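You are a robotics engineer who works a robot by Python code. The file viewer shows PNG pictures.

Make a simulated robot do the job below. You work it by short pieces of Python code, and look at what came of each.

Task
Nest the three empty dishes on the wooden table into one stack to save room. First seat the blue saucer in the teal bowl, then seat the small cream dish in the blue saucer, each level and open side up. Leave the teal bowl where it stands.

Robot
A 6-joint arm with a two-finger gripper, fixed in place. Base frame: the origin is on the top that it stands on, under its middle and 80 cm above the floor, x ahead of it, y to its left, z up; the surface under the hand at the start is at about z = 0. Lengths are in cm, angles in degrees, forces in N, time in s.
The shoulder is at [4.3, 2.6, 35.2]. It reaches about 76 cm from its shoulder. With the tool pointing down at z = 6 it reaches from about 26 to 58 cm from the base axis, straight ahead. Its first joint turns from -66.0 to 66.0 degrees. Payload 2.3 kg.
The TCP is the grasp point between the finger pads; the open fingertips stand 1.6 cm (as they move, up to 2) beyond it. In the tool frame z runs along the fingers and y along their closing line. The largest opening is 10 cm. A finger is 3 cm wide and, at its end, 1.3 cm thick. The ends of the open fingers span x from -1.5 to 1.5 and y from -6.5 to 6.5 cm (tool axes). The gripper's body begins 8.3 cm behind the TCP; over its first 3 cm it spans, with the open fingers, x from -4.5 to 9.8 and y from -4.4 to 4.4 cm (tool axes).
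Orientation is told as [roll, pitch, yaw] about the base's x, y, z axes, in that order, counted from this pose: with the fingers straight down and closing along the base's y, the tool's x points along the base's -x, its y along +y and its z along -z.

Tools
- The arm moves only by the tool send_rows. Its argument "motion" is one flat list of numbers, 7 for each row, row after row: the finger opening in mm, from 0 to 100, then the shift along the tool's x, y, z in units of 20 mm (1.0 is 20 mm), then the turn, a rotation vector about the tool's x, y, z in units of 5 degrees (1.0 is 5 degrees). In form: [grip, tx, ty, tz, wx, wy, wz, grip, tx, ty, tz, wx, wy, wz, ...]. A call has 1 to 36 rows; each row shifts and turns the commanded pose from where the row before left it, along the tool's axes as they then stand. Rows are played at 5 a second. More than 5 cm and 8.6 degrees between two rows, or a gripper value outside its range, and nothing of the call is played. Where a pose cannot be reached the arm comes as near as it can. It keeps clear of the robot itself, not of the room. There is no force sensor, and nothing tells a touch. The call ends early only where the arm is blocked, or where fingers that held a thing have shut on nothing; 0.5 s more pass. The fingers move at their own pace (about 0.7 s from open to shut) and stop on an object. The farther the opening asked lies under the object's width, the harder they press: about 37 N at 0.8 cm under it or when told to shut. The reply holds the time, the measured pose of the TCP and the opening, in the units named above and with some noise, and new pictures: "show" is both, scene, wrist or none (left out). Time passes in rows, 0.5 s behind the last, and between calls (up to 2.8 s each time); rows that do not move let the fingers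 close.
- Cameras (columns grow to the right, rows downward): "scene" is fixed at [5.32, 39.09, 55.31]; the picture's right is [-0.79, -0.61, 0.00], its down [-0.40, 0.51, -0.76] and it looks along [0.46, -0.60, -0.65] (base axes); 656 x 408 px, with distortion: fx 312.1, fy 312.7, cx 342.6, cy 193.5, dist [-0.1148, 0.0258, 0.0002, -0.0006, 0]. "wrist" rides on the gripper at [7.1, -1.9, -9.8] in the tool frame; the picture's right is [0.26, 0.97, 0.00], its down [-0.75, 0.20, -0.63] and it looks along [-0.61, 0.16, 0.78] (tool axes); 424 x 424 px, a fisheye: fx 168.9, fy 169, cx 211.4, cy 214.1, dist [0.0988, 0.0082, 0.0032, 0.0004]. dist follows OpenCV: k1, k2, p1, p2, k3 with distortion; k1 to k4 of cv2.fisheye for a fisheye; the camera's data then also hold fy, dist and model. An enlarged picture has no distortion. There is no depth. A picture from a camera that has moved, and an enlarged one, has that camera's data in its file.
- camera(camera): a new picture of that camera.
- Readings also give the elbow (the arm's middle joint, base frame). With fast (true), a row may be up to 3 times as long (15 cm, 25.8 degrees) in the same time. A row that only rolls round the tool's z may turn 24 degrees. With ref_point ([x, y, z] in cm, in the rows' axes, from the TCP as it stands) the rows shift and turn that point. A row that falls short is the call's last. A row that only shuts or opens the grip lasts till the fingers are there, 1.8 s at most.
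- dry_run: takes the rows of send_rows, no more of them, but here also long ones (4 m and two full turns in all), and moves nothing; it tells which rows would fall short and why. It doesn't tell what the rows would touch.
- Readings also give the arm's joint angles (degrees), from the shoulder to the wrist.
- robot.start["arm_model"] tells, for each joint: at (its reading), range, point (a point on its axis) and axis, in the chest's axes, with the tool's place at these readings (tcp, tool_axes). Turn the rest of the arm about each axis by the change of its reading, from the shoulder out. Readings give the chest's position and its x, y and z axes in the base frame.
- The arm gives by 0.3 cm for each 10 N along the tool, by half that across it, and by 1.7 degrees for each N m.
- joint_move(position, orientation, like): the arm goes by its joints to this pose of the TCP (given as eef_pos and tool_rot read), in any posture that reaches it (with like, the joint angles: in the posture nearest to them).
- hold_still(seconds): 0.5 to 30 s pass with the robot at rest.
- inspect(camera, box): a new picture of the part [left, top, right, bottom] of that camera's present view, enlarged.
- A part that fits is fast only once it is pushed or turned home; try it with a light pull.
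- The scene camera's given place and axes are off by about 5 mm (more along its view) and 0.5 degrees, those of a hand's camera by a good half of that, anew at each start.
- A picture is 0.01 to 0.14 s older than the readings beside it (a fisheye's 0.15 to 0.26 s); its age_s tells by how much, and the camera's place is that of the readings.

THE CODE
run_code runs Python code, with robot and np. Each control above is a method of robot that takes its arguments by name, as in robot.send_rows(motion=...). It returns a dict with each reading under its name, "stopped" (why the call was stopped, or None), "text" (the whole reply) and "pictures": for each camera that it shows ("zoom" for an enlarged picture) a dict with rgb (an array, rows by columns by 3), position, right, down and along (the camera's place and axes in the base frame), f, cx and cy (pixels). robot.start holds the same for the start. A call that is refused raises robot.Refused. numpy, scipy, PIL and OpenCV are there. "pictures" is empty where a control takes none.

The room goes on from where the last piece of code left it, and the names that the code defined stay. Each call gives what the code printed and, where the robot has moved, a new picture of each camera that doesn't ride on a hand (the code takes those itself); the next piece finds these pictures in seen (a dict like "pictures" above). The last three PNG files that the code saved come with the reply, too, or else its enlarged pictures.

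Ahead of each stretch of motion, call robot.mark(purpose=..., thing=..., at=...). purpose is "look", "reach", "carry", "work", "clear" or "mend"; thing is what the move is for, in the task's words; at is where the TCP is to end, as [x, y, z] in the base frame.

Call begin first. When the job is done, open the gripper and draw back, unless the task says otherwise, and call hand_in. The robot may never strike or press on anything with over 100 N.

Request:
begin()

```text
The code runs in /workdir/runs/start0.
clock: 0.0
eef_pos: [38.7, 23.0, 34.8]
tool_rot: [0.0, 0.0, 0.0]
finger_gap: 9.99
joint angles: [-30.8, 27.4, 0.0, 78.8, 0.0, 73.7, 30.8]
elbow: [17.88, 10.44, 60.48]
chest position: [-0.08, 0.0, 35.26]
chest axes: [[1.0, 0.0004, 0.0], [-0.0004, 1.0, 0.0], [0.0, 0.0, 1.0]]
at 0 s; pictures: scene
```

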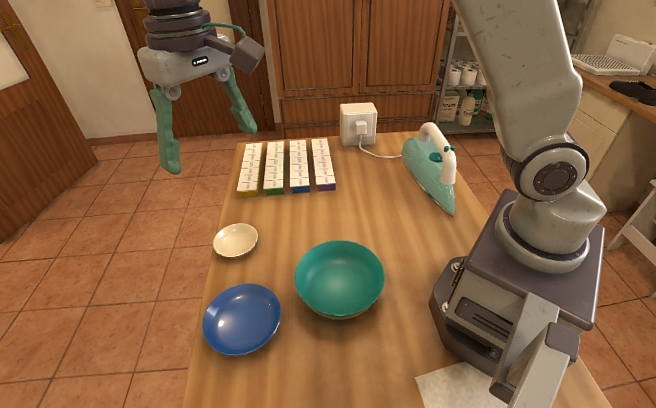

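```python
from PIL import Image
print({k:(v if k!='pictures' else list(v)) for k,v in robot.start.items()})
r=robot.camera(camera='wrist'); W0=r['pictures']['wrist']
print({k:v for k,v in W0.items() if k!='rgb'})
Image.fromarray(W0['rgb']).resize((1060,1060),Image.LANCZOS).save('w0.png')
r=robot.camera(camera='scene'); S0=r['pictures']['scene']
print({k:v for k,v in S0.items() if k!='rgb'})
r=robot.inspect(camera='scene',box=[180,205,400,370]); Z0=r['pictures']['zoom']
print({k:v for k,v in Z0.items() if k!='rgb'},Z0['rgb'].shape)
Image.fromarray(Z0['rgb']).save('z0.png')
```

```text
{'stopped': None, 'text': 'clock: 0.0\neef_pos: [38.7, 23.0, 34.8]\ntool_rot: [0.0, 0.0, 0.0]\nfinger_gap: 9.99\njoint angles: [-30.8, 27.4, 0.0, 78.8, 0.0, 73.7, 30.8]\nelbow: [17.88, 10.44, 60.48]\nchest position: [-0.08, 0.0, 35.26]\nchest axes: [[1.0, 0.0004, 0.0], [-0.0004, 1.0, 0.0], [0.0, 0.0, 1.0]]', 'clock': 0.0, 'eef_pos': [38.7, 23.0, 34.8], 'tool_rot': [0.0, 0.0, 0.0], 'finger_gap': 9.99, 'joint angles': [-30.8, 27.4, 0.0, 78.8, 0.0, 73.7, 30.8], 'elbow': [17.88, 10.44, 60.48], 'chest position': [-0.08, 0.0, 35.26], 'chest axes': [[1.0, 0.0004, 0.0], [-0.0004, 1.0, 0.0], [0.0, 0.0, 1.0]], 'pictures': ['scene', 'wrist'], 'arm_model': {'at': [-30.75, 27.41, 0.0, 78.83, -0.01, 73.74, 30.75], 'range': [[-64.0, 64.0], [-84.0, 118.0], [0.0, 0.0], [2.0, 147.0], [-164.0, 164.0], [-115.0, 115.0], [-172.0, 172.0]], 'point': [[0.0, 0.0, -11.2], [4.3, 2.56, 0.0], [7.82, 4.65, 7.91], [18.04, 10.73, 25.17], [25.08, 14.92, 25.49], [38.71, 23.03, 20.87], [38.72, 23.03, 14.57]], 'axis': [[0.0, 0.0, -1.0], [-0.5113, 0.8594, 0.0], [0.0, 0.0, 0.0], [-0.5113, 0.8594, 0.0], [0.8251, 0.4909, -0.2797], [-0.5114, 0.8594, -0.0002], [0.0004, 0.0, -1.0]], 'slides': [False, False, False, False, False, False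, False], 'tcp': [38.72, 23.03, -0.43], 'tool_axes': [[-1.0, -0.0001, -0.0004], [-0.0001, 1.0, 0.0], [0.0004, 0.0, -1.0]]}}
{'position': array([31.69, 21.11, 44.44]), 'right': array([-0.2585,  0.966 ,  0.0022]), 'down': array([0.75  , 0.1993, 0.6307]), 'along': array([ 0.6088,  0.1646, -0.776 ]), 'f': 168.9, 'cx': 211.4, 'cy': 214.1, 'fy': 169.0, 'dist': array([0.0988, 0.0082, 0.0032, 0.0004]), 'model': 'fisheye', 'age_s': 0.18}
{'position': array([ 5.32, 39.09, 55.31]), 'right': array([-0.7918, -0.6108,  0.    ]), 'down': array([-0.3972,  0.5149, -0.7597]), 'along': array([ 0.464 , -0.6015, -0.6503]), 'f': 312.1, 'cx': 342.6, 'cy': 193.5, 'fy': 312.7, 'dist': array([-0.1148,  0.0258,  0.0002, -0.0006,  0.    ]), 'model': 'radial', 'age_s': 0.052}
{'position': array([ 5.32, 39.09, 55.31]), 'right': array([-0.7918, -0.6108,  0.    ]), 'down': array([-0.3972,  0.5149, -0.7597]), 'along': array([ 0.464 , -0.6015, -0.6503]), 'f': 726.9, 'cx': 460.5, 'cy': -27.0, 'age_s': 0.052} (412, 656, 3)
at 0 s; pictures: w0.png, z0.png
```

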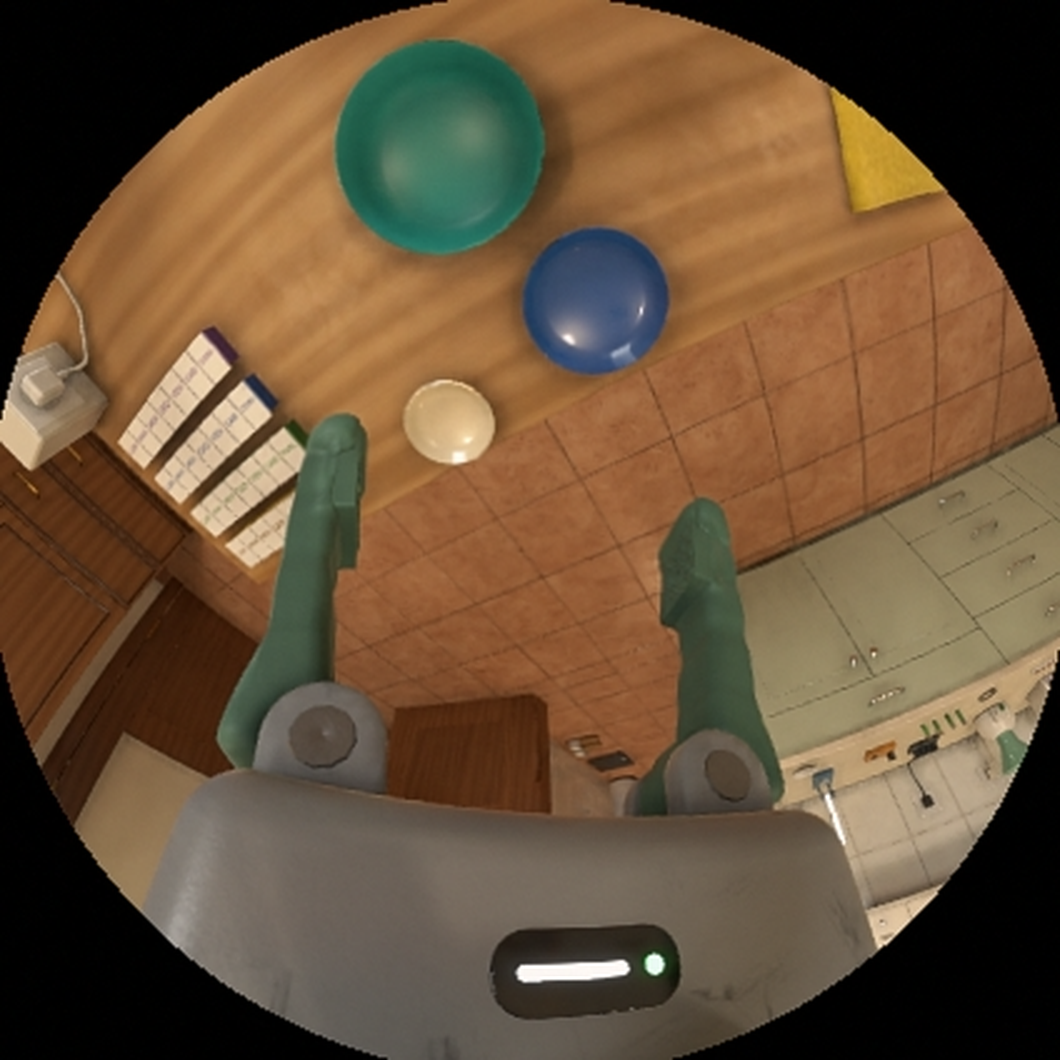

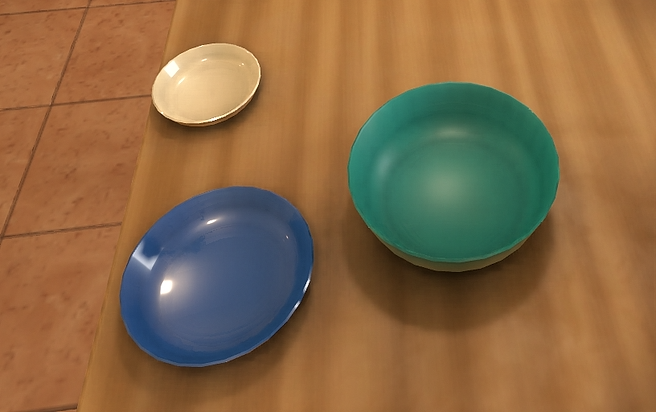

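```python
import cv2
Z={}
for n,b in dict(bowl=[285,232,395,328],saucer=[192,275,292,362],cream=[205,215,267,265]).items():
    Z['s',n]=robot.inspect(camera='scene',box=b)['pictures']['zoom']
    Image.fromarray(Z['s',n]['rgb']).resize((1312,int(2*Z['s',n]['rgb'].shape[0]*656/Z['s',n]['rgb'].shape[1])),Image.LANCZOS).save(f's_{n}.png')
    print({k:v for k,v in Z['s',n].items() if k!='rgb'},Z['s',n]['rgb'].shape)
```

```text
{'position': array([ 5.32, 39.09, 55.31]), 'right': array([-0.7918, -0.6108,  0.    ]), 'down': array([-0.3972,  0.5149, -0.7597]), 'along': array([ 0.464 , -0.6015, -0.6503]), 'f': 1296.3, 'cx': 338.9, 'cy': -160.1, 'age_s': 0.052} (412, 656, 3)
{'position': array([ 5.32, 39.09, 55.31]), 'right': array([-0.7918, -0.6108,  0.    ]), 'down': array([-0.3972,  0.5149, -0.7597]), 'along': array([ 0.464 , -0.6015, -0.6503]), 'f': 1335.2, 'cx': 779.1, 'cy': -352.0, 'age_s': 0.052} (412, 656, 3)
{'position': array([ 5.32, 39.09, 55.31]), 'right': array([-0.7918, -0.6108,  0.    ]), 'down': array([-0.3972,  0.5149, -0.7597]), 'along': array([ 0.464 , -0.6015, -0.6503]), 'f': 2479.4, 'cx': 1192.0, 'cy': -171.5, 'age_s': 0.052} (412, 656, 3)
at 0 s; pictures: s_bowl.png, s_saucer.png, s_cream.png
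```

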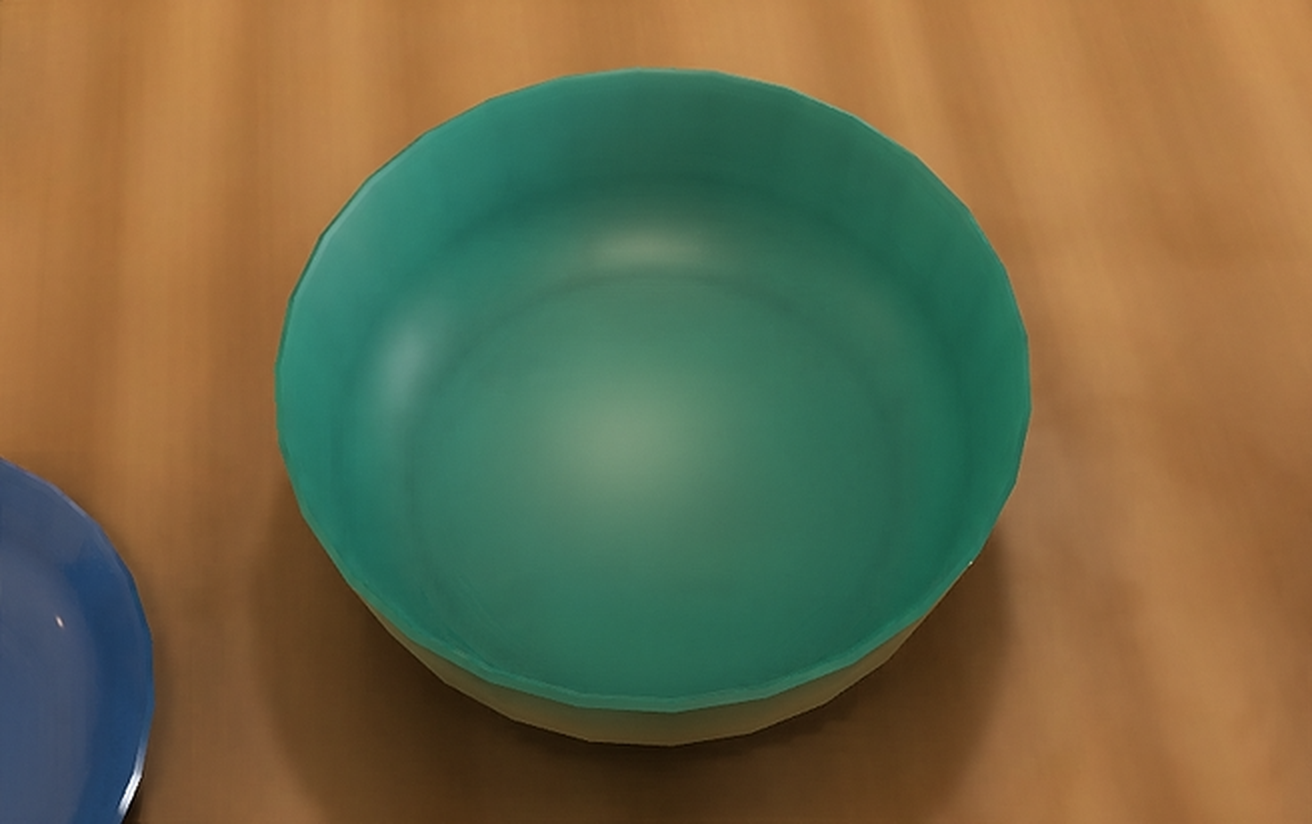

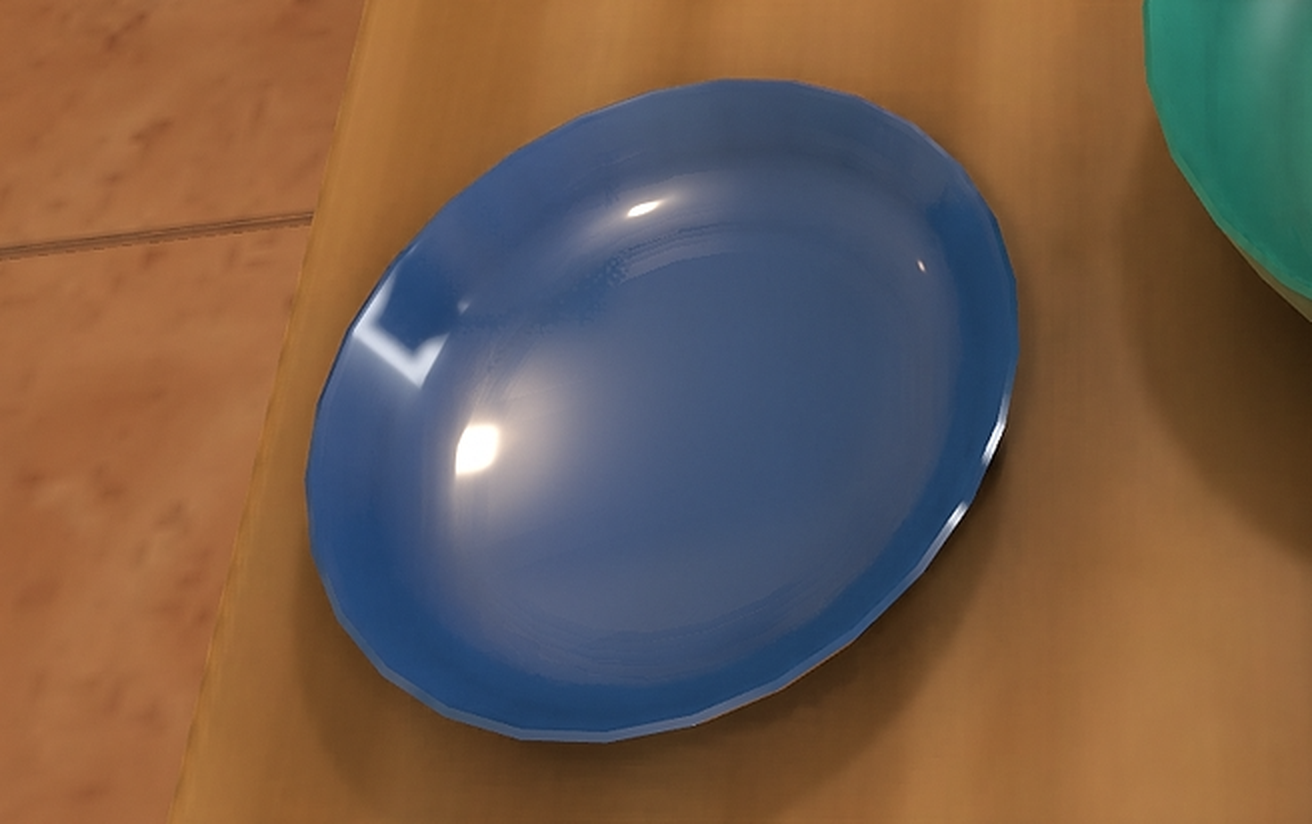

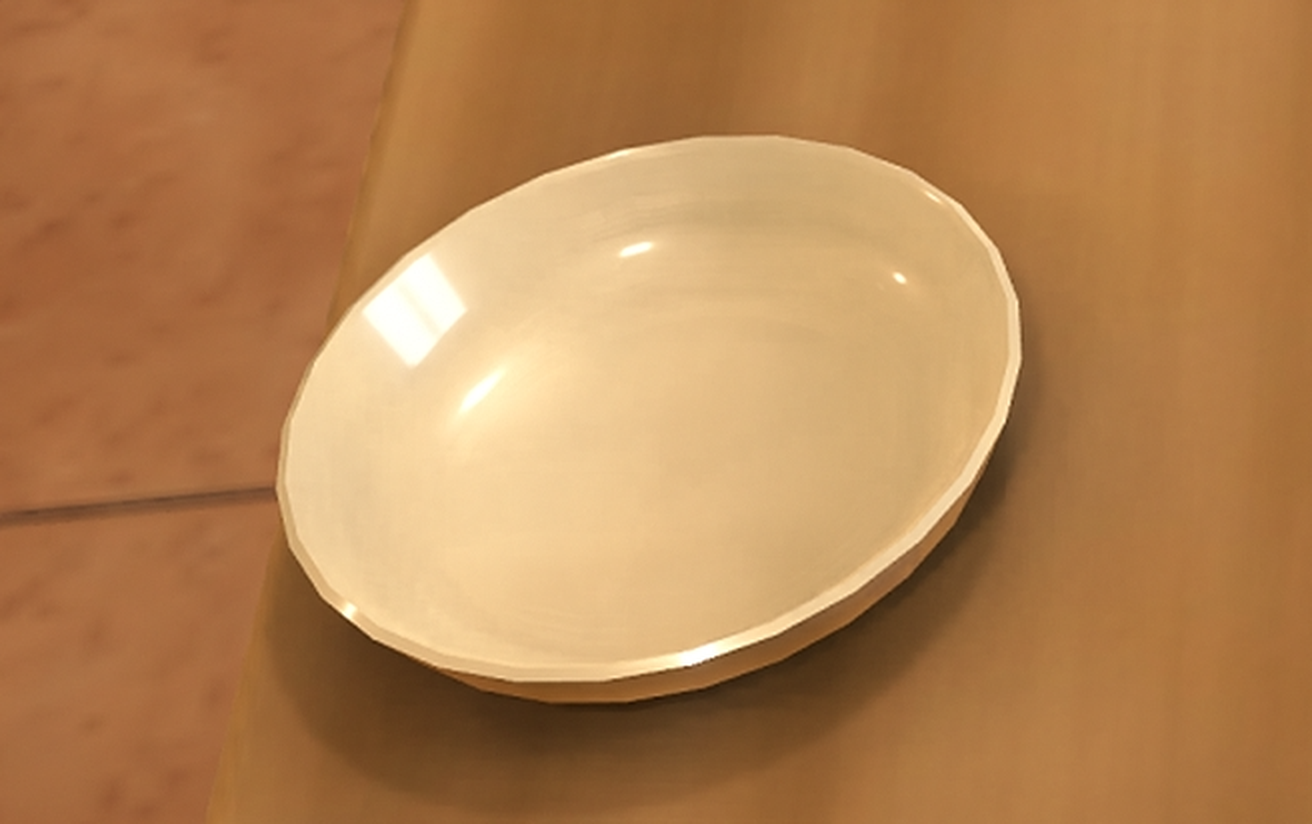

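```python
for n,b in dict(bowl=[125,8,227,110],saucer=[200,83,276,159],cream=[153,142,207,196]).items():
    Z['w',n]=robot.inspect(camera='wrist',box=b)['pictures']['zoom']
    im=Image.fromarray(Z['w',n]['rgb']); im.resize((im.width*2,im.height*2),Image.LANCZOS).save(f'w_{n}.png')
    print({k:v for k,v in Z['w',n].items() if k!='rgb'},Z['w',n]['rgb'].shape)
```

```text
{'position': array([31.69, 21.11, 44.44]), 'right': array([-0.2585,  0.966 ,  0.0022]), 'down': array([0.75  , 0.1993, 0.6307]), 'along': array([ 0.6088,  0.1646, -0.776 ]), 'f': 185.5, 'cx': 397.6, 'cy': 397.6, 'age_s': 0.18} (424, 424, 3)
{'position': array([31.69, 21.11, 44.44]), 'right': array([-0.2585,  0.966 ,  0.0022]), 'down': array([0.75  , 0.1993, 0.6307]), 'along': array([ 0.6088,  0.1646, -0.776 ]), 'f': 699.9, 'cx': 77.0, 'cy': 657.9, 'age_s': 0.18} (424, 424, 3)
{'position': array([31.69, 21.11, 44.44]), 'right': array([-0.2585,  0.966 ,  0.0022]), 'down': array([0.75  , 0.1993, 0.6307]), 'along': array([ 0.6088,  0.1646, -0.776 ]), 'f': 1205.1, 'cx': 451.7, 'cy': 553.0, 'age_s': 0.18} (424, 424, 3)
at 0 s; pictures: w_bowl.png, w_saucer.png, w_cream.png
```

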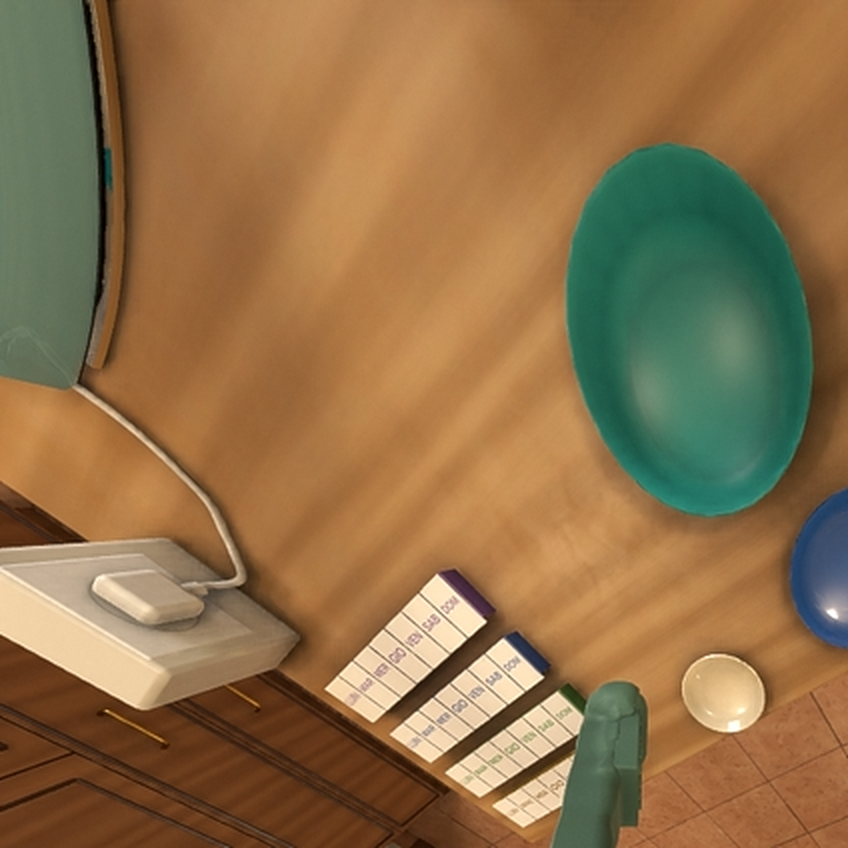

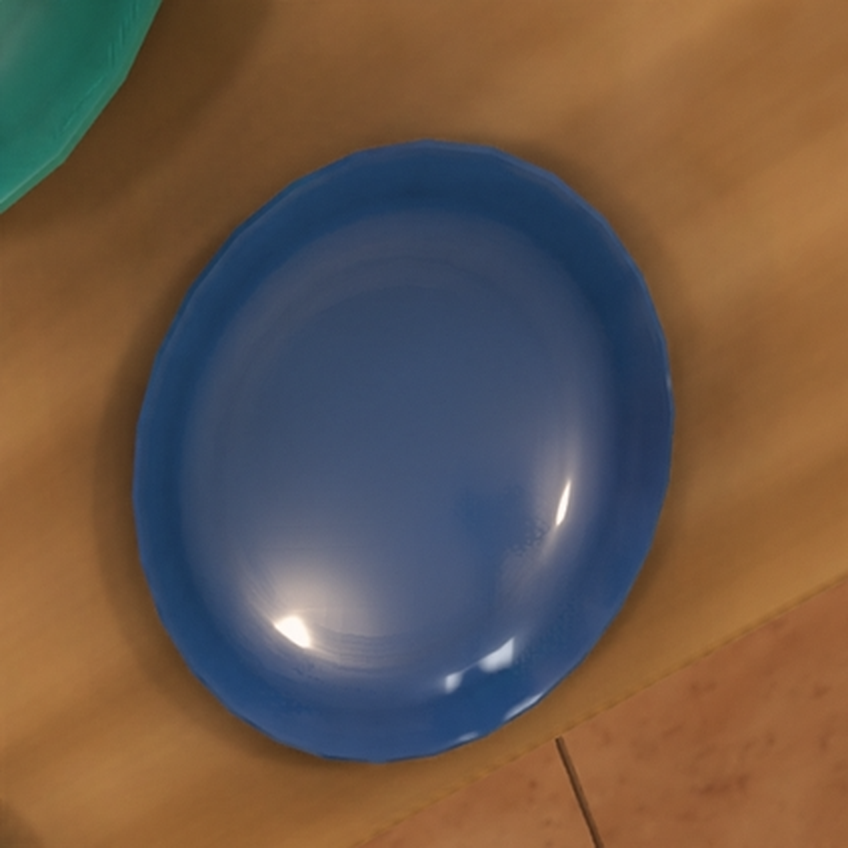

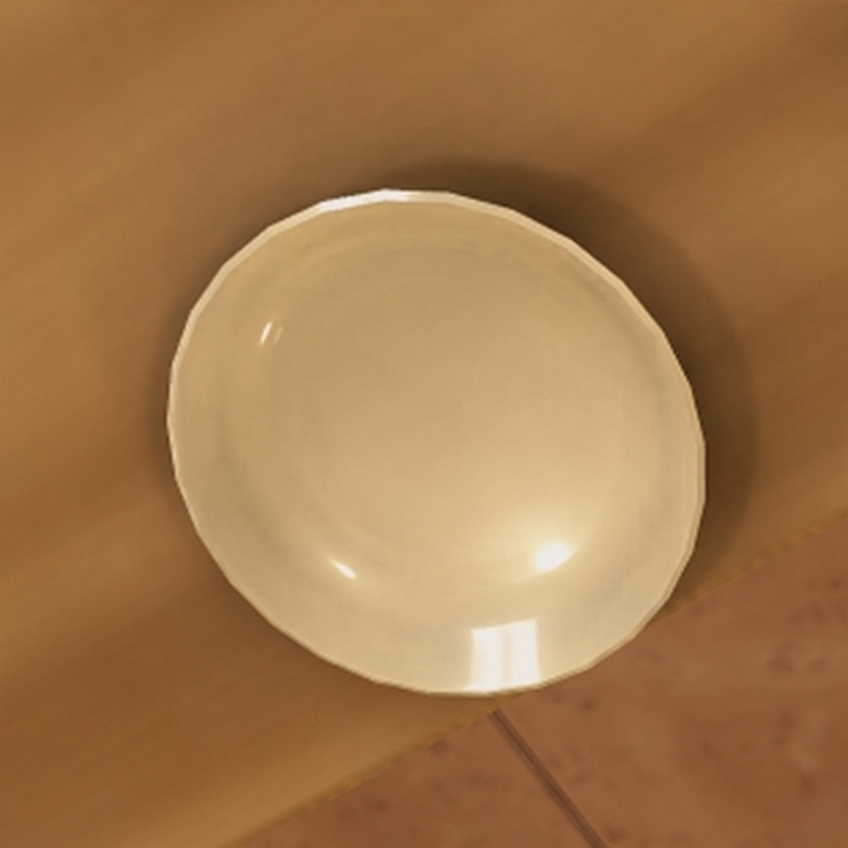

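```python
from scipy.optimize import least_squares
from scipy.spatial.transform import Rotation as Rot
def rays(P,uv):
    uv=np.asarray(uv,float).reshape(-1,2)
    K=np.array([[P['f'],0,P['cx']],[0,P.get('fy',P['f']),P['cy']],[0,0,1]])
    if P.get('model')=='fisheye': n=cv2.fisheye.undistortPoints(uv.reshape(-1,1,2),K,np.array(P['dist'])).reshape(-1,2)
    elif P.get('model')=='radial': n=cv2.undistortPoints(uv.reshape(-1,1,2),K,np.array(P['dist'])).reshape(-1,2)
    else: n=(uv-[P['cx'],P['cy']])/P['f']
    d=n[:,:1]*P['right']+n[:,1:]*P['down']+P['along']
    return d/np.linalg.norm(d,axis=1)[:,None]
def onz(P,uv,z):
    d=rays(P,uv); return P['position']+d*((z-P['position'][2])/d[:,2])[:,None]
def proj(P,X):
    X=np.asarray(X,float).reshape(-1,3)-P['position']
    c=np.stack([X@P['right'],X@P['down'],X@P['along']],1)
    K=np.array([[P['f'],0,P['cx']],[0,P.get('fy',P['f']),P['cy']],[0,0,1]])
    if P.get('model')=='fisheye': return cv2.fisheye.projectPoints(c.reshape(-1,1,3),np.zeros(3),np.zeros(3),K,np.array(P['dist']))[0].reshape(-1,2)
    if P.get('model')=='radial': return cv2.projectPoints(c,np.zeros(3),np.zeros(3),K,np.array(P['dist']))[0].reshape(-1,2)
    return c[:,:2]/c[:,2:]*P['f']+[P['cx'],P['cy']]
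def contour(P,n):
    h=cv2.cvtColor(P['rgb'],cv2.COLOR_RGB2HSV).astype(int); a=P['rgb'].astype(int)
    if n=='bowl': m=(a[...,1]>a[...,0]+8)&(a[...,1]>a[...,2]-8)
    elif n=='saucer': m=(a[...,2]>a[...,0]-18)&(a[...,2]>a[...,1]-3)
    cs,_=cv2.findContours(m.astype(np.uint8),cv2.RETR_EXTERNAL,cv2.CHAIN_APPROX_NONE)
    c=max(cs,key=cv2.contourArea); return c.reshape(-1,2).astype(float)
pts={}
for c in 'sw':
    for n in ['bowl','saucer']: pts[c,n]=contour(Z[c,n],n)
pts['s','cream']=(np.array([(277,487),(283,428),(312,363),(352,306),(405,256),(470,211),(545,174),(622,149),(700,136),(778,135),(850,147),(914,171),(963,206),(999,250),(1019,301),(1022,359),(1005,421),(972,484),(922,543),(858,595),(782,637),(700,664),(606,681),(520,682),(440,669),(373,640),(321,597),(290,545)])+.5)/2-.5
pts['w','cream']=(np.array([(167,422),(171,368),(189,314),(221,266),(266,227),(322,201),(384,189),(450,192),(514,209),(573,240),(624,283),(665,334),(692,388),(705,445),(705,502),(693,555),(669,602),(634,641),(590,669),(540,688),(485,696),(430,693),(375,682),(323,660),(272,625),(230,583),(196,533),(175,479)])+.5)/2-.5
def fit(obs,x0):
    def res(x):
        o=[]
        for P,uv in obs:
            X=onz(P,uv,x[2]); o.append((np.linalg.norm(X[:,:2]-x[:2],axis=1)-x[3])/np.sqrt(len(uv)))
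        return np.concatenate(o)
    s=least_squares(res,x0); return s.x,np.sqrt(2*s.cost/len(obs))
def circ(P,uv,z):
    X=onz(P,uv,z)[:,:2]
    s=least_squares(lambda x:np.linalg.norm(X-x[:2],axis=1)-x[2],[*X.mean(0),5],loss='soft_l1',f_scale=.05); return np.round(s.x,2),round(float(np.std(s.fun)),3)
for n in ['bowl','saucer','cream']:
    x,e=fit([(Z[c,n],pts[c,n]) for c in 'sw'],[30,20,3,6]); print(n,x.round(2),e)
    for z in [x[2]-1,x[2],x[2]+1]:
        print('  ',round(z,2),[circ(Z[c,n],pts[c,n],z) for c in 'sw'])
# table edge
for z in [-1,0,1]:
  print(z,onz(Z['s','saucer'],np.array([(367,0),(314,212),(168,823)])/2,z).round(2).tolist(),onz(Z['w','saucer'],np.array([(558,738),(848,575)])/2,z).round(2).tolist(),onz(Z['w','cream'],np.array([(494,710)])/2,z).round(2).tolist())
```

```text
bowl [26.86 12.44  5.96  8.28] 0.2008680902252561
   4.96 [(array([27.2 , 11.69,  8.59]), 0.023), (array([26.83, 12.4 ,  8.38]), 0.037)]
   5.96 [(array([26.77, 12.23,  8.42]), 0.022), (array([26.95, 12.62,  8.17]), 0.037)]
   6.96 [(array([26.33, 12.78,  8.25]), 0.022), (array([27.08, 12.84,  7.96]), 0.036)]
saucer [36.   28.81  3.39  6.88] 0.07798110946273923
   2.39 [(array([36.6 , 28.61,  7.09]), 0.022), (array([36.08, 29.  ,  6.97]), 0.019)]
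   3.39 [(array([36.01, 28.8 ,  6.96]), 0.022), (array([35.98, 28.81,  6.81]), 0.018)]
   4.39 [(array([35.42, 29.  ,  6.82]), 0.022), (array([35.87, 28.62,  6.64]), 0.018)]
cream [51.55 17.88  3.48  4.87] 0.06281818465010877
   2.48 [(array([52.46, 17.49,  5.03]), 0.018), (array([52.01, 17.78,  4.94]), 0.016)]
   3.48 [(array([51.57, 17.9 ,  4.93]), 0.017), (array([51.52, 17.86,  4.82]), 0.015)]
   4.48 [(array([50.68, 18.31,  4.84]), 0.017), (array([51.04, 17.94,  4.7 ]), 0.015)]
-1 [[52.49, 26.29, -1.0], [48.39, 30.42, -1.0], [39.02, 39.66, -1.0]] [[41.54, 36.95, -1.0], [35.12, 43.16, -1.0]] [[59.03, 19.45, -1.0]]
0 [[51.65, 26.52, 0.0], [47.62, 30.57, 0.0], [38.42, 39.65, 0.0]] [[41.33, 36.61, 0.0], [35.05, 42.68, 0.0]] [[58.43, 19.48, 0.0]]
1 [[50.81, 26.75, 1.0], [46.86, 30.73, 1.0], [37.82, 39.64, 1.0]] [[41.11, 36.26, 1.0], [34.97, 42.19, 1.0]] [[57.83, 19.52, 1.0]]
at 0 s; pictures: none, as the robot has not moved
```

```python
def zoom(cam,box,name,s=2):
    P=robot.inspect(camera=cam,box=box)['pictures']['zoom']
    im=Image.fromarray(P['rgb']); im.resize((im.width*s,im.height*s),Image.LANCZOS).save(name+'.png'); return P
G0=zoom('scene',[130,40,275,180],'g0')
G1=zoom('wrist',[100,155,180,235],'g1')
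G2=zoom('wrist',[240,190,320,270],'g2')
for P in (G0,G1,G2): print(P['f'],P['cx'],P['cy'])
```

```text
843.2 730.5 448.2
742.6 563.2 309.9
755.0 -129.2 129.6
at 0 s; pictures: g0.png, g1.png, g2.png
```

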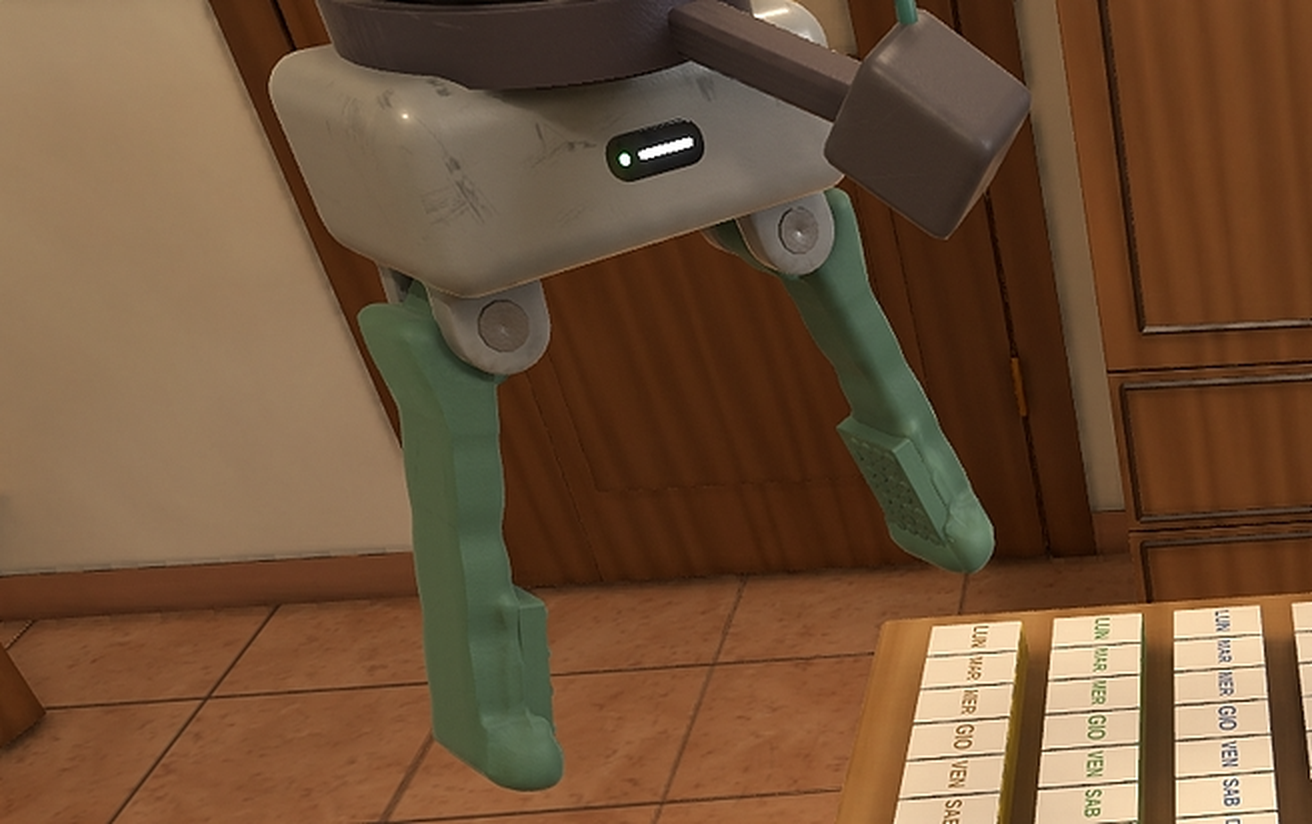

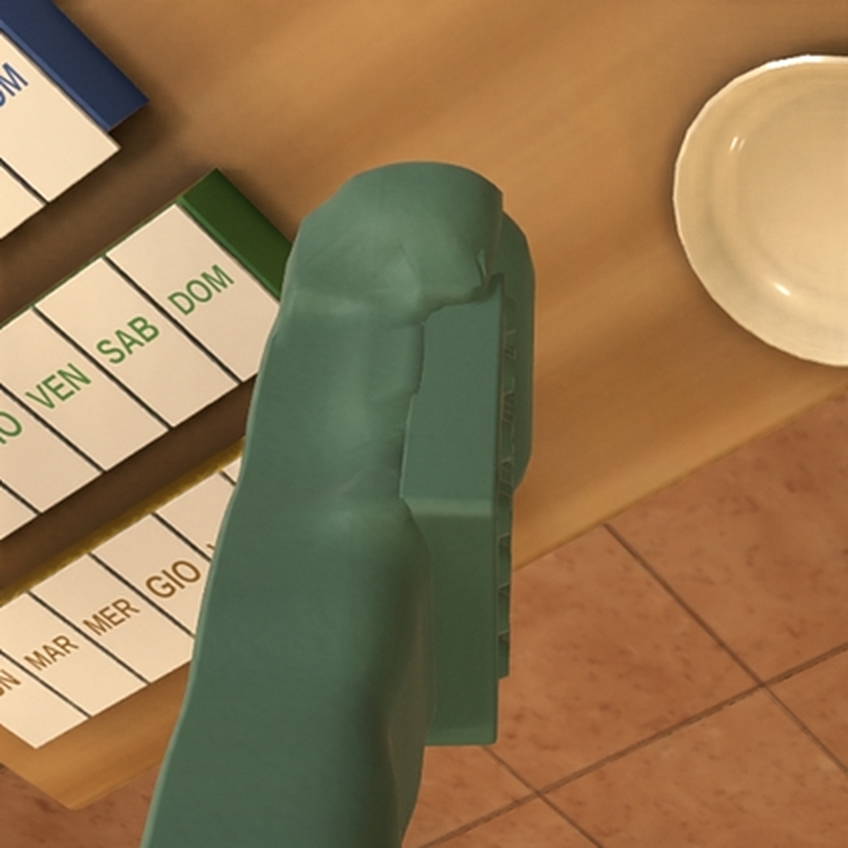

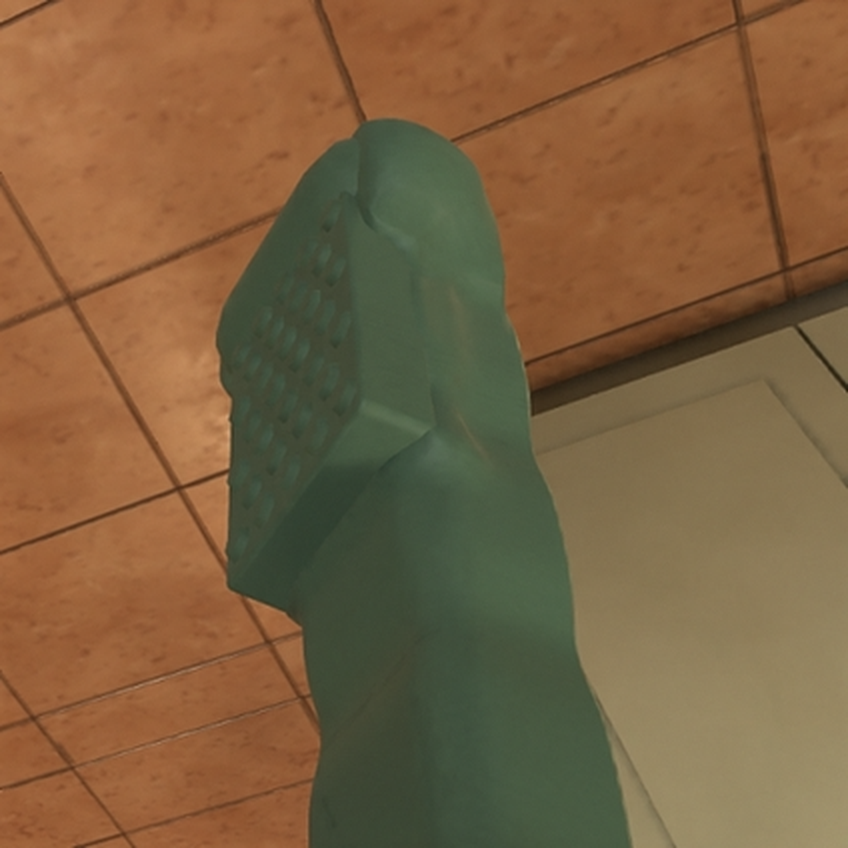

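```python
PB_s=zoom('scene',[230,132,342,202],'pbs')
PB_w=zoom('wrist',[70,125,130,185],'pbw')
G3=zoom('wrist',[110,275,150,315],'g3',1)
G4=zoom('wrist',[272,290,312,330],'g4',1)
import os
a=np.hstack([G3['rgb'],G4['rgb']]); os.remove('g3.png'); os.remove('g4.png'); Image.fromarray(a).save('g34.png')
```

```text
at 0 s; pictures: pbs.png, pbw.png, g34.png
```

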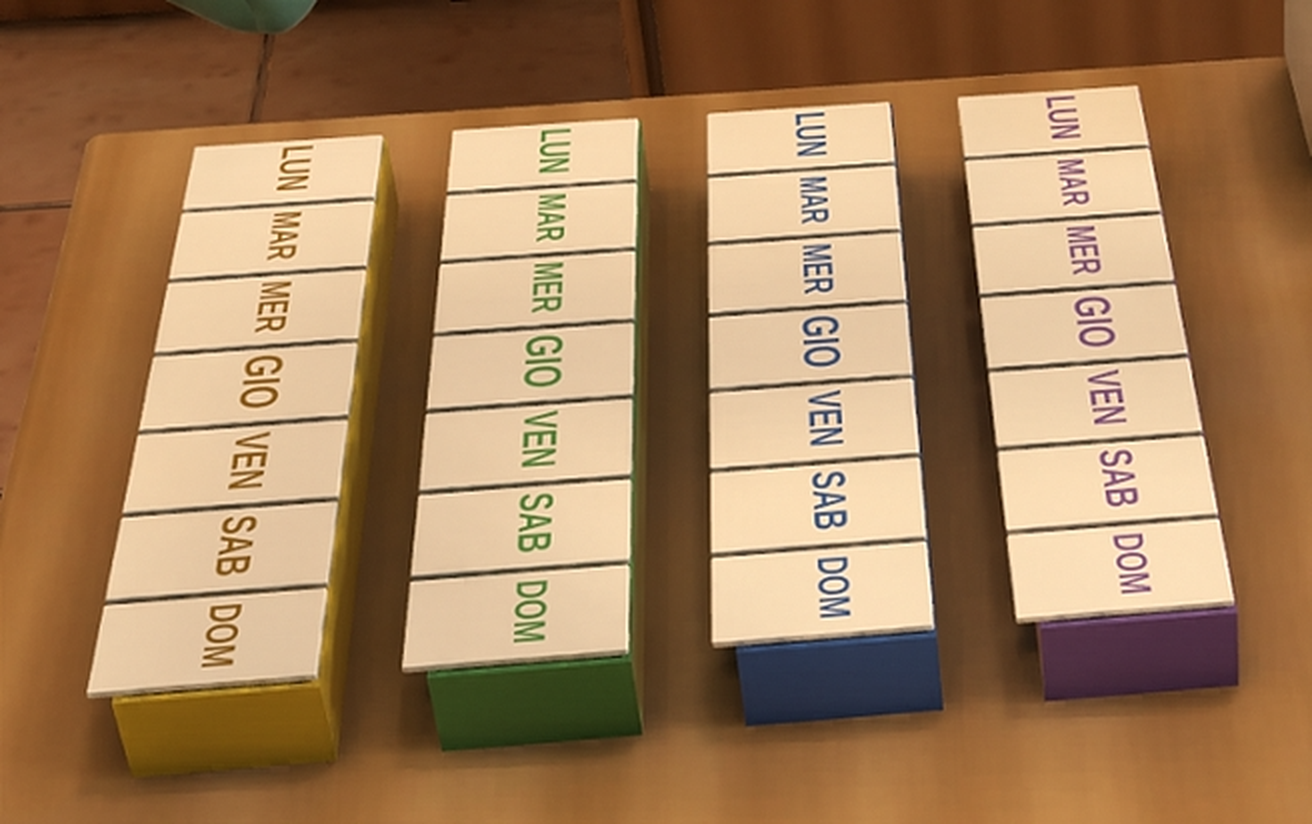

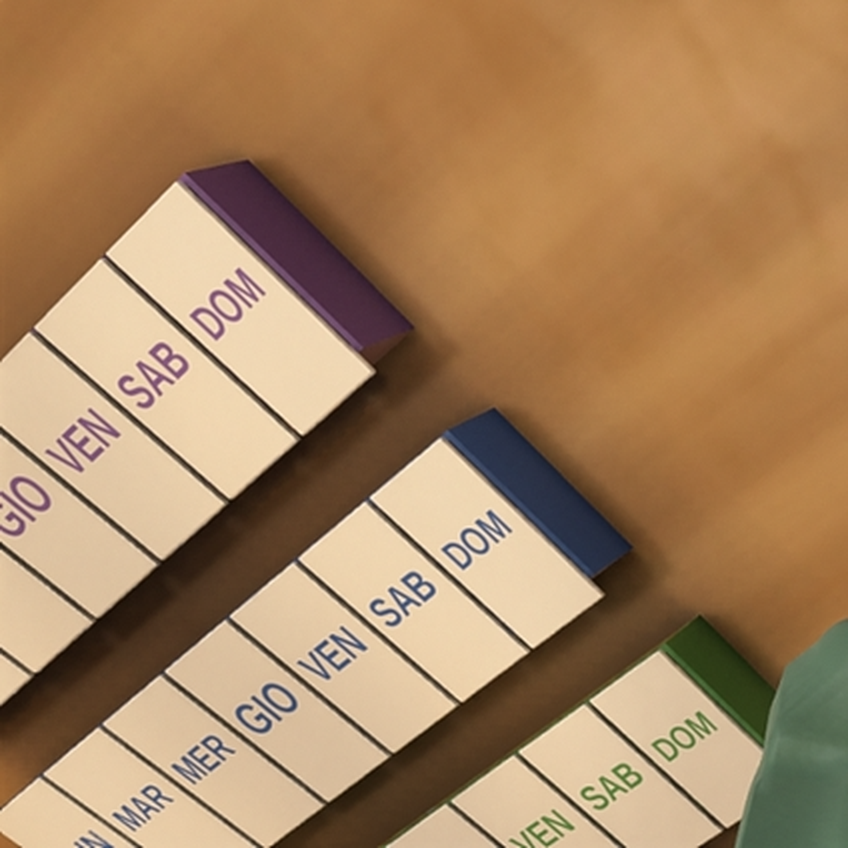

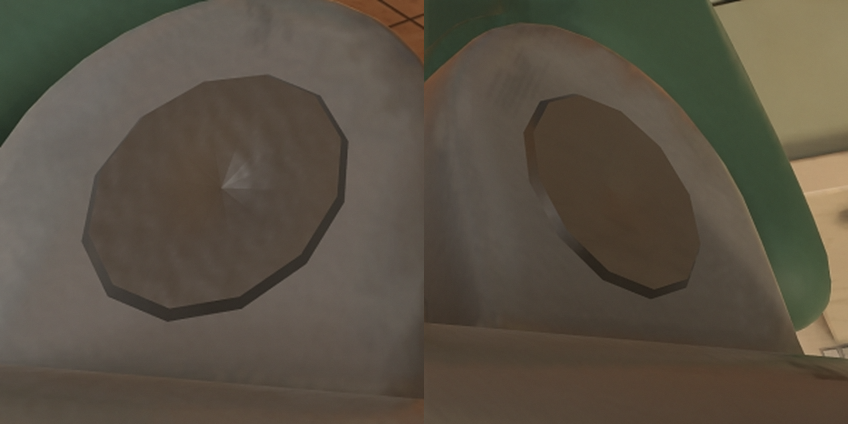

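```python
h=lambda *p:(np.array(p,float)+.5)/2-.5
R0=np.diag([-1.,1,-1]); T0=np.array([38.7,23.03,34.82])
def adj(P,d):
    Q=dict(P); R=Rot.from_rotvec(np.radians(d[3:6])).as_matrix()
    Q['position']=P['position']+d[:3]
    for k in('right','down','along'): Q[k]=R@P[k]
    return Q
def tri(obs):
    A=np.zeros((3,3));b=np.zeros(3)
    for P,uv in obs:
        d=rays(P,uv)[0];M=np.eye(3)-np.outer(d,d);A+=M;b+=M@P['position']
    return np.linalg.solve(A,b)
def angerr(P,uv,X):
    d=rays(P,uv)[0];v=X-P['position'];v/=np.linalg.norm(v);return np.cross(d,v)
tab=[(h(1239,685),h(249,159)),(h(1045,700),h(414,327)),(h(943,709),h(494,407)),(h(746,726),h(633,548)),(h(642,735),h(699,615))]
oth=[(h(1016,620),h(375,372)),(h(713,644),h(603,595)),(h(708,174),h(190,892))][:2]
grip={'piv-':(h(798,230),G3,(222,189)),'piv+':(h(504,326),G4,(611-424,182)),
 'tn-':(h(893,452),G1,h(497,503)),'bn-':(h(942,541),G1,h(502,277)),'tf-':(h(838,430),G1,h(496,742)),'tn+':(h(545,601),G2,h(361,405))}
def model(x,show=False):
    ds,dw=x[:6],x[6:12];o=[]
    al=S0['along'];o+=[(ds[:3]-al*(ds[:3]@al))/.35,[ds[:3]@al/.8],ds[3:]/.35,dw[:3]/.2,dw[3:]/.2]
    for i,n in enumerate(['bowl','saucer','cream']):
        c=x[12+4*i:16+4*i]
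        for cam,d in(('s',ds),('w',dw)):
            uv=pts[cam,n]; uv=uv[::max(1,len(uv)//60)]
            X=onz(adj(Z[cam,n],d),uv,c[2]); bias=0 if n=='cream' else .03+.5*np.linalg.norm(X[0]-Z[cam,n]['position'])/Z[cam,n]['f']*.6
            o.append((np.linalg.norm(X[:,:2]-c[:2],axis=1)+bias-c[3])/.04/np.sqrt(len(uv)/3))
    for i,(a,b) in enumerate(tab+oth):
        ob=[(adj(PB_s,ds),a),(adj(PB_w,dw),b)];X=tri(ob)
        o+=[angerr(P,uv,X)/.0008 for P,uv in ob]
        if i<5:o.append([X[2]/.25])
        if show:print(X.round(2))
    g={}
    for k,(a,P,b) in grip.items():
        ob=[(adj(G0,ds),a),(adj(P,dw),b)];X=tri(ob);g[k]=R0.T@(X-T0)
        o+=[angerr(P,uv,X)*np.linalg.norm(X-P['position'])/.03 for P,uv in ob]
        if show:print(k,g[k].round(2))
    for k in('piv','tn'):o.append((g[k+'-']*[1,-1,1]-g[k+'+'])/.08)
    o.append((g['tn-']*[-1,1,1]-g['tf-'])/.1)
    return np.concatenate(o)
x0=np.r_[np.zeros(12),26.86,12.44,5.96,8.28,36,28.8,3.4,6.9,51.55,17.9,3.5,4.87]
s=least_squares(model,x0);print(s.cost,s.x[:12].round(2));print(s.x[12:].reshape(3,4).round(2));model(s.x,True)
print(np.sqrt(np.diag(np.linalg.inv(s.jac.T@s.jac))).round(2))
ds,dw=s.x[:6],s.x[6:12];C=dict(zip(['bowl','saucer','cream'],s.x[12:].reshape(3,4)))
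def ring(P,uv,c):
    s=least_squares(lambda x:np.linalg.norm(onz(P,uv,x[0])[:,:2]-c[:2],axis=1)-x[1],[1,4]);X=onz(P,uv,s.x[0])
    print('z,r',s.x.round(2),s.fun.std().round(3),'r by chord',(np.linalg.norm(np.diff(X,axis=0),axis=1).mean()/2/np.sin(np.pi/28)).round(2))
Pb=adj(Z['s','bowl'],ds);Pc=adj(Z['s','cream'],ds);Ps=adj(Z['s','saucer'],ds)
ring(Pb,h((445,681),(515,722),(590,741),(670,745),(750,734),(825,704),(885,662)),C['bowl'])
ring(Pb,h((345,420),(400,280),(500,205),(650,175),(800,210),(900,290),(965,420)),C['bowl'])
ring(Pb,h((412,490),(440,370),(530,298),(650,272),(780,300),(860,365),(897,470),(880,570)),C['bowl'])
ring(Pc,h((480,690),(548,703),(625,702),(708,688),(783,661),(853,622),(910,576),(955,522)),C['cream'])
ring(Ps,h((420,520),(440,610),(520,672),(640,688),(780,640),(900,520),(955,380),(945,260),(860,180),(740,160)),C['saucer'])
ring(Ps,h((625,275),(720,250),(820,262),(890,330),(900,420),(760,590),(620,630),(500,590)),C['saucer'])
```

```text
11.95953186379146 [-0.12  0.41 -0.88 -0.08 -0.03 -0.11 -0.07  0.03  0.15  0.11  0.17  0.13]
[[26.65 12.49  5.06  8.49]
 [35.85 29.1   2.63  7.  ]
 [52.11 17.86  1.92  5.01]]
[ 46.33 -10.95   0.05]
[49.56 -7.71  0.1 ]
[51.25 -6.02  0.09]
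[ 5.458e+01 -2.850e+00 -3.000e-02]
[56.32 -1.18 -0.07]
[50.09 -7.46  2.41]
[55.02 -2.57  2.41]
piv- [ 1.22 -3.18 -7.52]
piv+ [ 1.22  3.16 -7.51]
tn- [ 1.07 -4.26 -2.18]
bn- [ 1.09 -5.02  0.42]
tf- [-1.08 -4.29 -2.11]
tn+ [ 1.04  4.26 -2.23]
[0.26 0.17 0.23 0.15 0.15 0.17 0.07 0.04 0.18 0.15 0.16 0.16 0.14 0.13
 0.18 0.06 0.13 0.11 0.21 0.05 0.16 0.12 0.19 0.03]
z,r [2.02 7.6 ] 0.02 r by chord 7.61
z,r [2.49 7.16] 0.124 r by chord 16.54
z,r [0.45 5.78] 0.075 r by chord 13.5
z,r [0.79 4.45] 0.012 r by chord 4.56
z,r [1.62 5.56] 0.158 r by chord 11.69
z,r [0.55 4.18] 0.152 r by chord 11.62
at 0 s; pictures: none, as the robot has not moved
```

```python
def ontoolx(P,uv,x,R=R0,T=T0):
    d=rays(P,uv)@R; o=R.T@(P['position']-T); return o+d*((x-o[0])/d[:,0])[:,None]
a=np.radians(16.3)
def ff(X): 
    y=np.abs(X[:,1])-3.17;z=X[:,2]+7.51
    return np.stack([y*np.sin(a)+z*np.cos(a),y*np.cos(a)-z*np.sin(a)],1)
o1=h((143,845),(195,655),(232,505),(265,355),(283,290),(302,218),(360,172),(420,161),(470,169),(502,195),(502,277))
for x in (0.8,1.1,1.35): print(x,ff(ontoolx(adj(G1,dw),o1,x)).round(2).tolist())
o2=h((632,845),(577,650),(565,550),(533,450),(505,310),(497,230),(475,165),(430,130),(385,119),(357,133))
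for x in (1.1,1.35): print(x,ff(ontoolx(adj(G2,dw),o2,x)).round(2).tolist())
print('bulge',ff(ontoolx(adj(G1,dw),h((505,210),(525,235),(535,280)),0.9)).round(2).tolist(),ff(ontoolx(adj(G1,dw),h((531,450),(515,490)),-0.9)).round(2).tolist())
o3=h((358,320),(400,420),(415,560),(430,680),(434,738))
for x in (-0.8,-1.1):print('scene back',ff(ontoolx(adj(G0,ds),o3,x)).round(2).tolist())
o4=h((848,200),(870,290),(925,395),(968,480),(990,520),(994,550),(975,572))
print('scene -',ff(ontoolx(adj(G0,ds),o4,1.2)).round(2).tolist())

def Rtool(head,lean):
    # head: direction from the dish centre to the gripped side (tool -y); lean: hand leans outward
    return Rot.from_euler('z',head+90,degrees=True).as_matrix()@Rot.from_euler('x',lean,degrees=True).as_matrix()@R0
def Rread(r): return Rot.from_euler('xyz',r['tool_rot'],degrees=True).as_matrix()@R0
print(Rtool(-75,30).round(2))
def rows_from(p,R,poses):
    m=[]
    for g,q,Q in poses:
        m+=[float(g),*(R.T@(np.array(q)-p)/2),*(np.degrees(Rot.from_matrix(R.T@Q).as_rotvec())/5)];p,R=np.array(q),Q
    return [float(v) for v in m]
def u(head): return np.array([np.cos(np.radians(head)),np.sin(np.radians(head)),0])
ez=np.array([0,0,1.])
cen=lambda n:np.r_[C[n][:2],0]
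test=[(20,cen('saucer')+7*u(-75)+2.7*ez,Rtool(-75,30)),(0,cen('saucer')+7*u(-75)+12*ez,Rtool(-75,30)),(0,cen('bowl')+6*u(-75)+12*ez,Rtool(-75,20)),(0,cen('bowl')+6*u(-75)+5*ez,Rtool(-75,15)),(0,cen('bowl')+5*u(-75)+4*ez,Rtool(-75,-8)),(0,cen('bowl')+5*u(-75)+12*ez,Rtool(-75,0)),(0,cen('cream')+5*u(-85)+2.2*ez,Rtool(-85,25))]
print(robot.dry_run(motion=rows_from(T0,R0,test))['text'])
```

```text
0.8 [[2.97, 1.04], [4.3, 1.01], [5.63, 1.01], [7.31, 1.03], [8.19, 1.01], [9.3, 1.0], [10.18, 0.67], [10.52, 0.24], [10.48, -0.15], [10.06, -0.41], [8.68, -0.43]]
1.1 [[2.71, 0.96], [3.98, 0.94], [5.24, 0.93], [6.84, 0.95], [7.68, 0.94], [8.73, 0.93], [9.58, 0.61], [9.89, 0.2], [9.86, -0.17], [9.46, -0.42], [8.14, -0.44]]
1.35 [[2.49, 0.9], [3.7, 0.87], [4.92, 0.87], [6.45, 0.89], [7.25, 0.87], [8.26, 0.86], [9.07, 0.56], [9.37, 0.17], [9.34, -0.19], [8.96, -0.42], [7.7, -0.44]]
1.1 [[2.34, 0.86], [3.69, 0.8], [4.59, 0.88], [5.56, 0.81], [7.3, 0.85], [8.56, 0.95], [9.64, 0.89], [10.01, 0.5], [9.88, 0.04], [9.38, -0.26]]
1.35 [[2.09, 0.65], [3.38, 0.59], [4.25, 0.66], [5.18, 0.6], [6.84, 0.64], [8.05, 0.74], [9.08, 0.68], [9.44, 0.3], [9.31, -0.14], [8.83, -0.43]]
bulge [[9.6, -0.44], [9.21, -0.59], [8.5, -0.67]] [[8.78, -0.67], [8.2, -0.55]]
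scene back [[0.31, 1.59], [2.16, 1.07], [4.9, 1.09], [7.44, 1.07], [8.71, 1.12]]
scene back [[0.38, 1.46], [2.25, 0.94], [5.01, 0.96], [7.57, 0.93], [8.86, 0.98]]
scene - [[0.11, 1.36], [1.95, 0.86], [4.73, 0.88], [7.22, 0.86], [8.51, 0.89], [9.27, 0.61], [9.38, -0.13]]
[[-0.97 -0.22 -0.13]
 [-0.26  0.84  0.48]
 [ 0.    0.5  -0.87]]
would fall short: row 5, 6, 7 (row 5: joint 4 at its end (1 is at the shoulder); short by 0.7 cm and 11.0 degrees; another posture of the arm reaches the last pose)
at 0 s; pictures: scene
```

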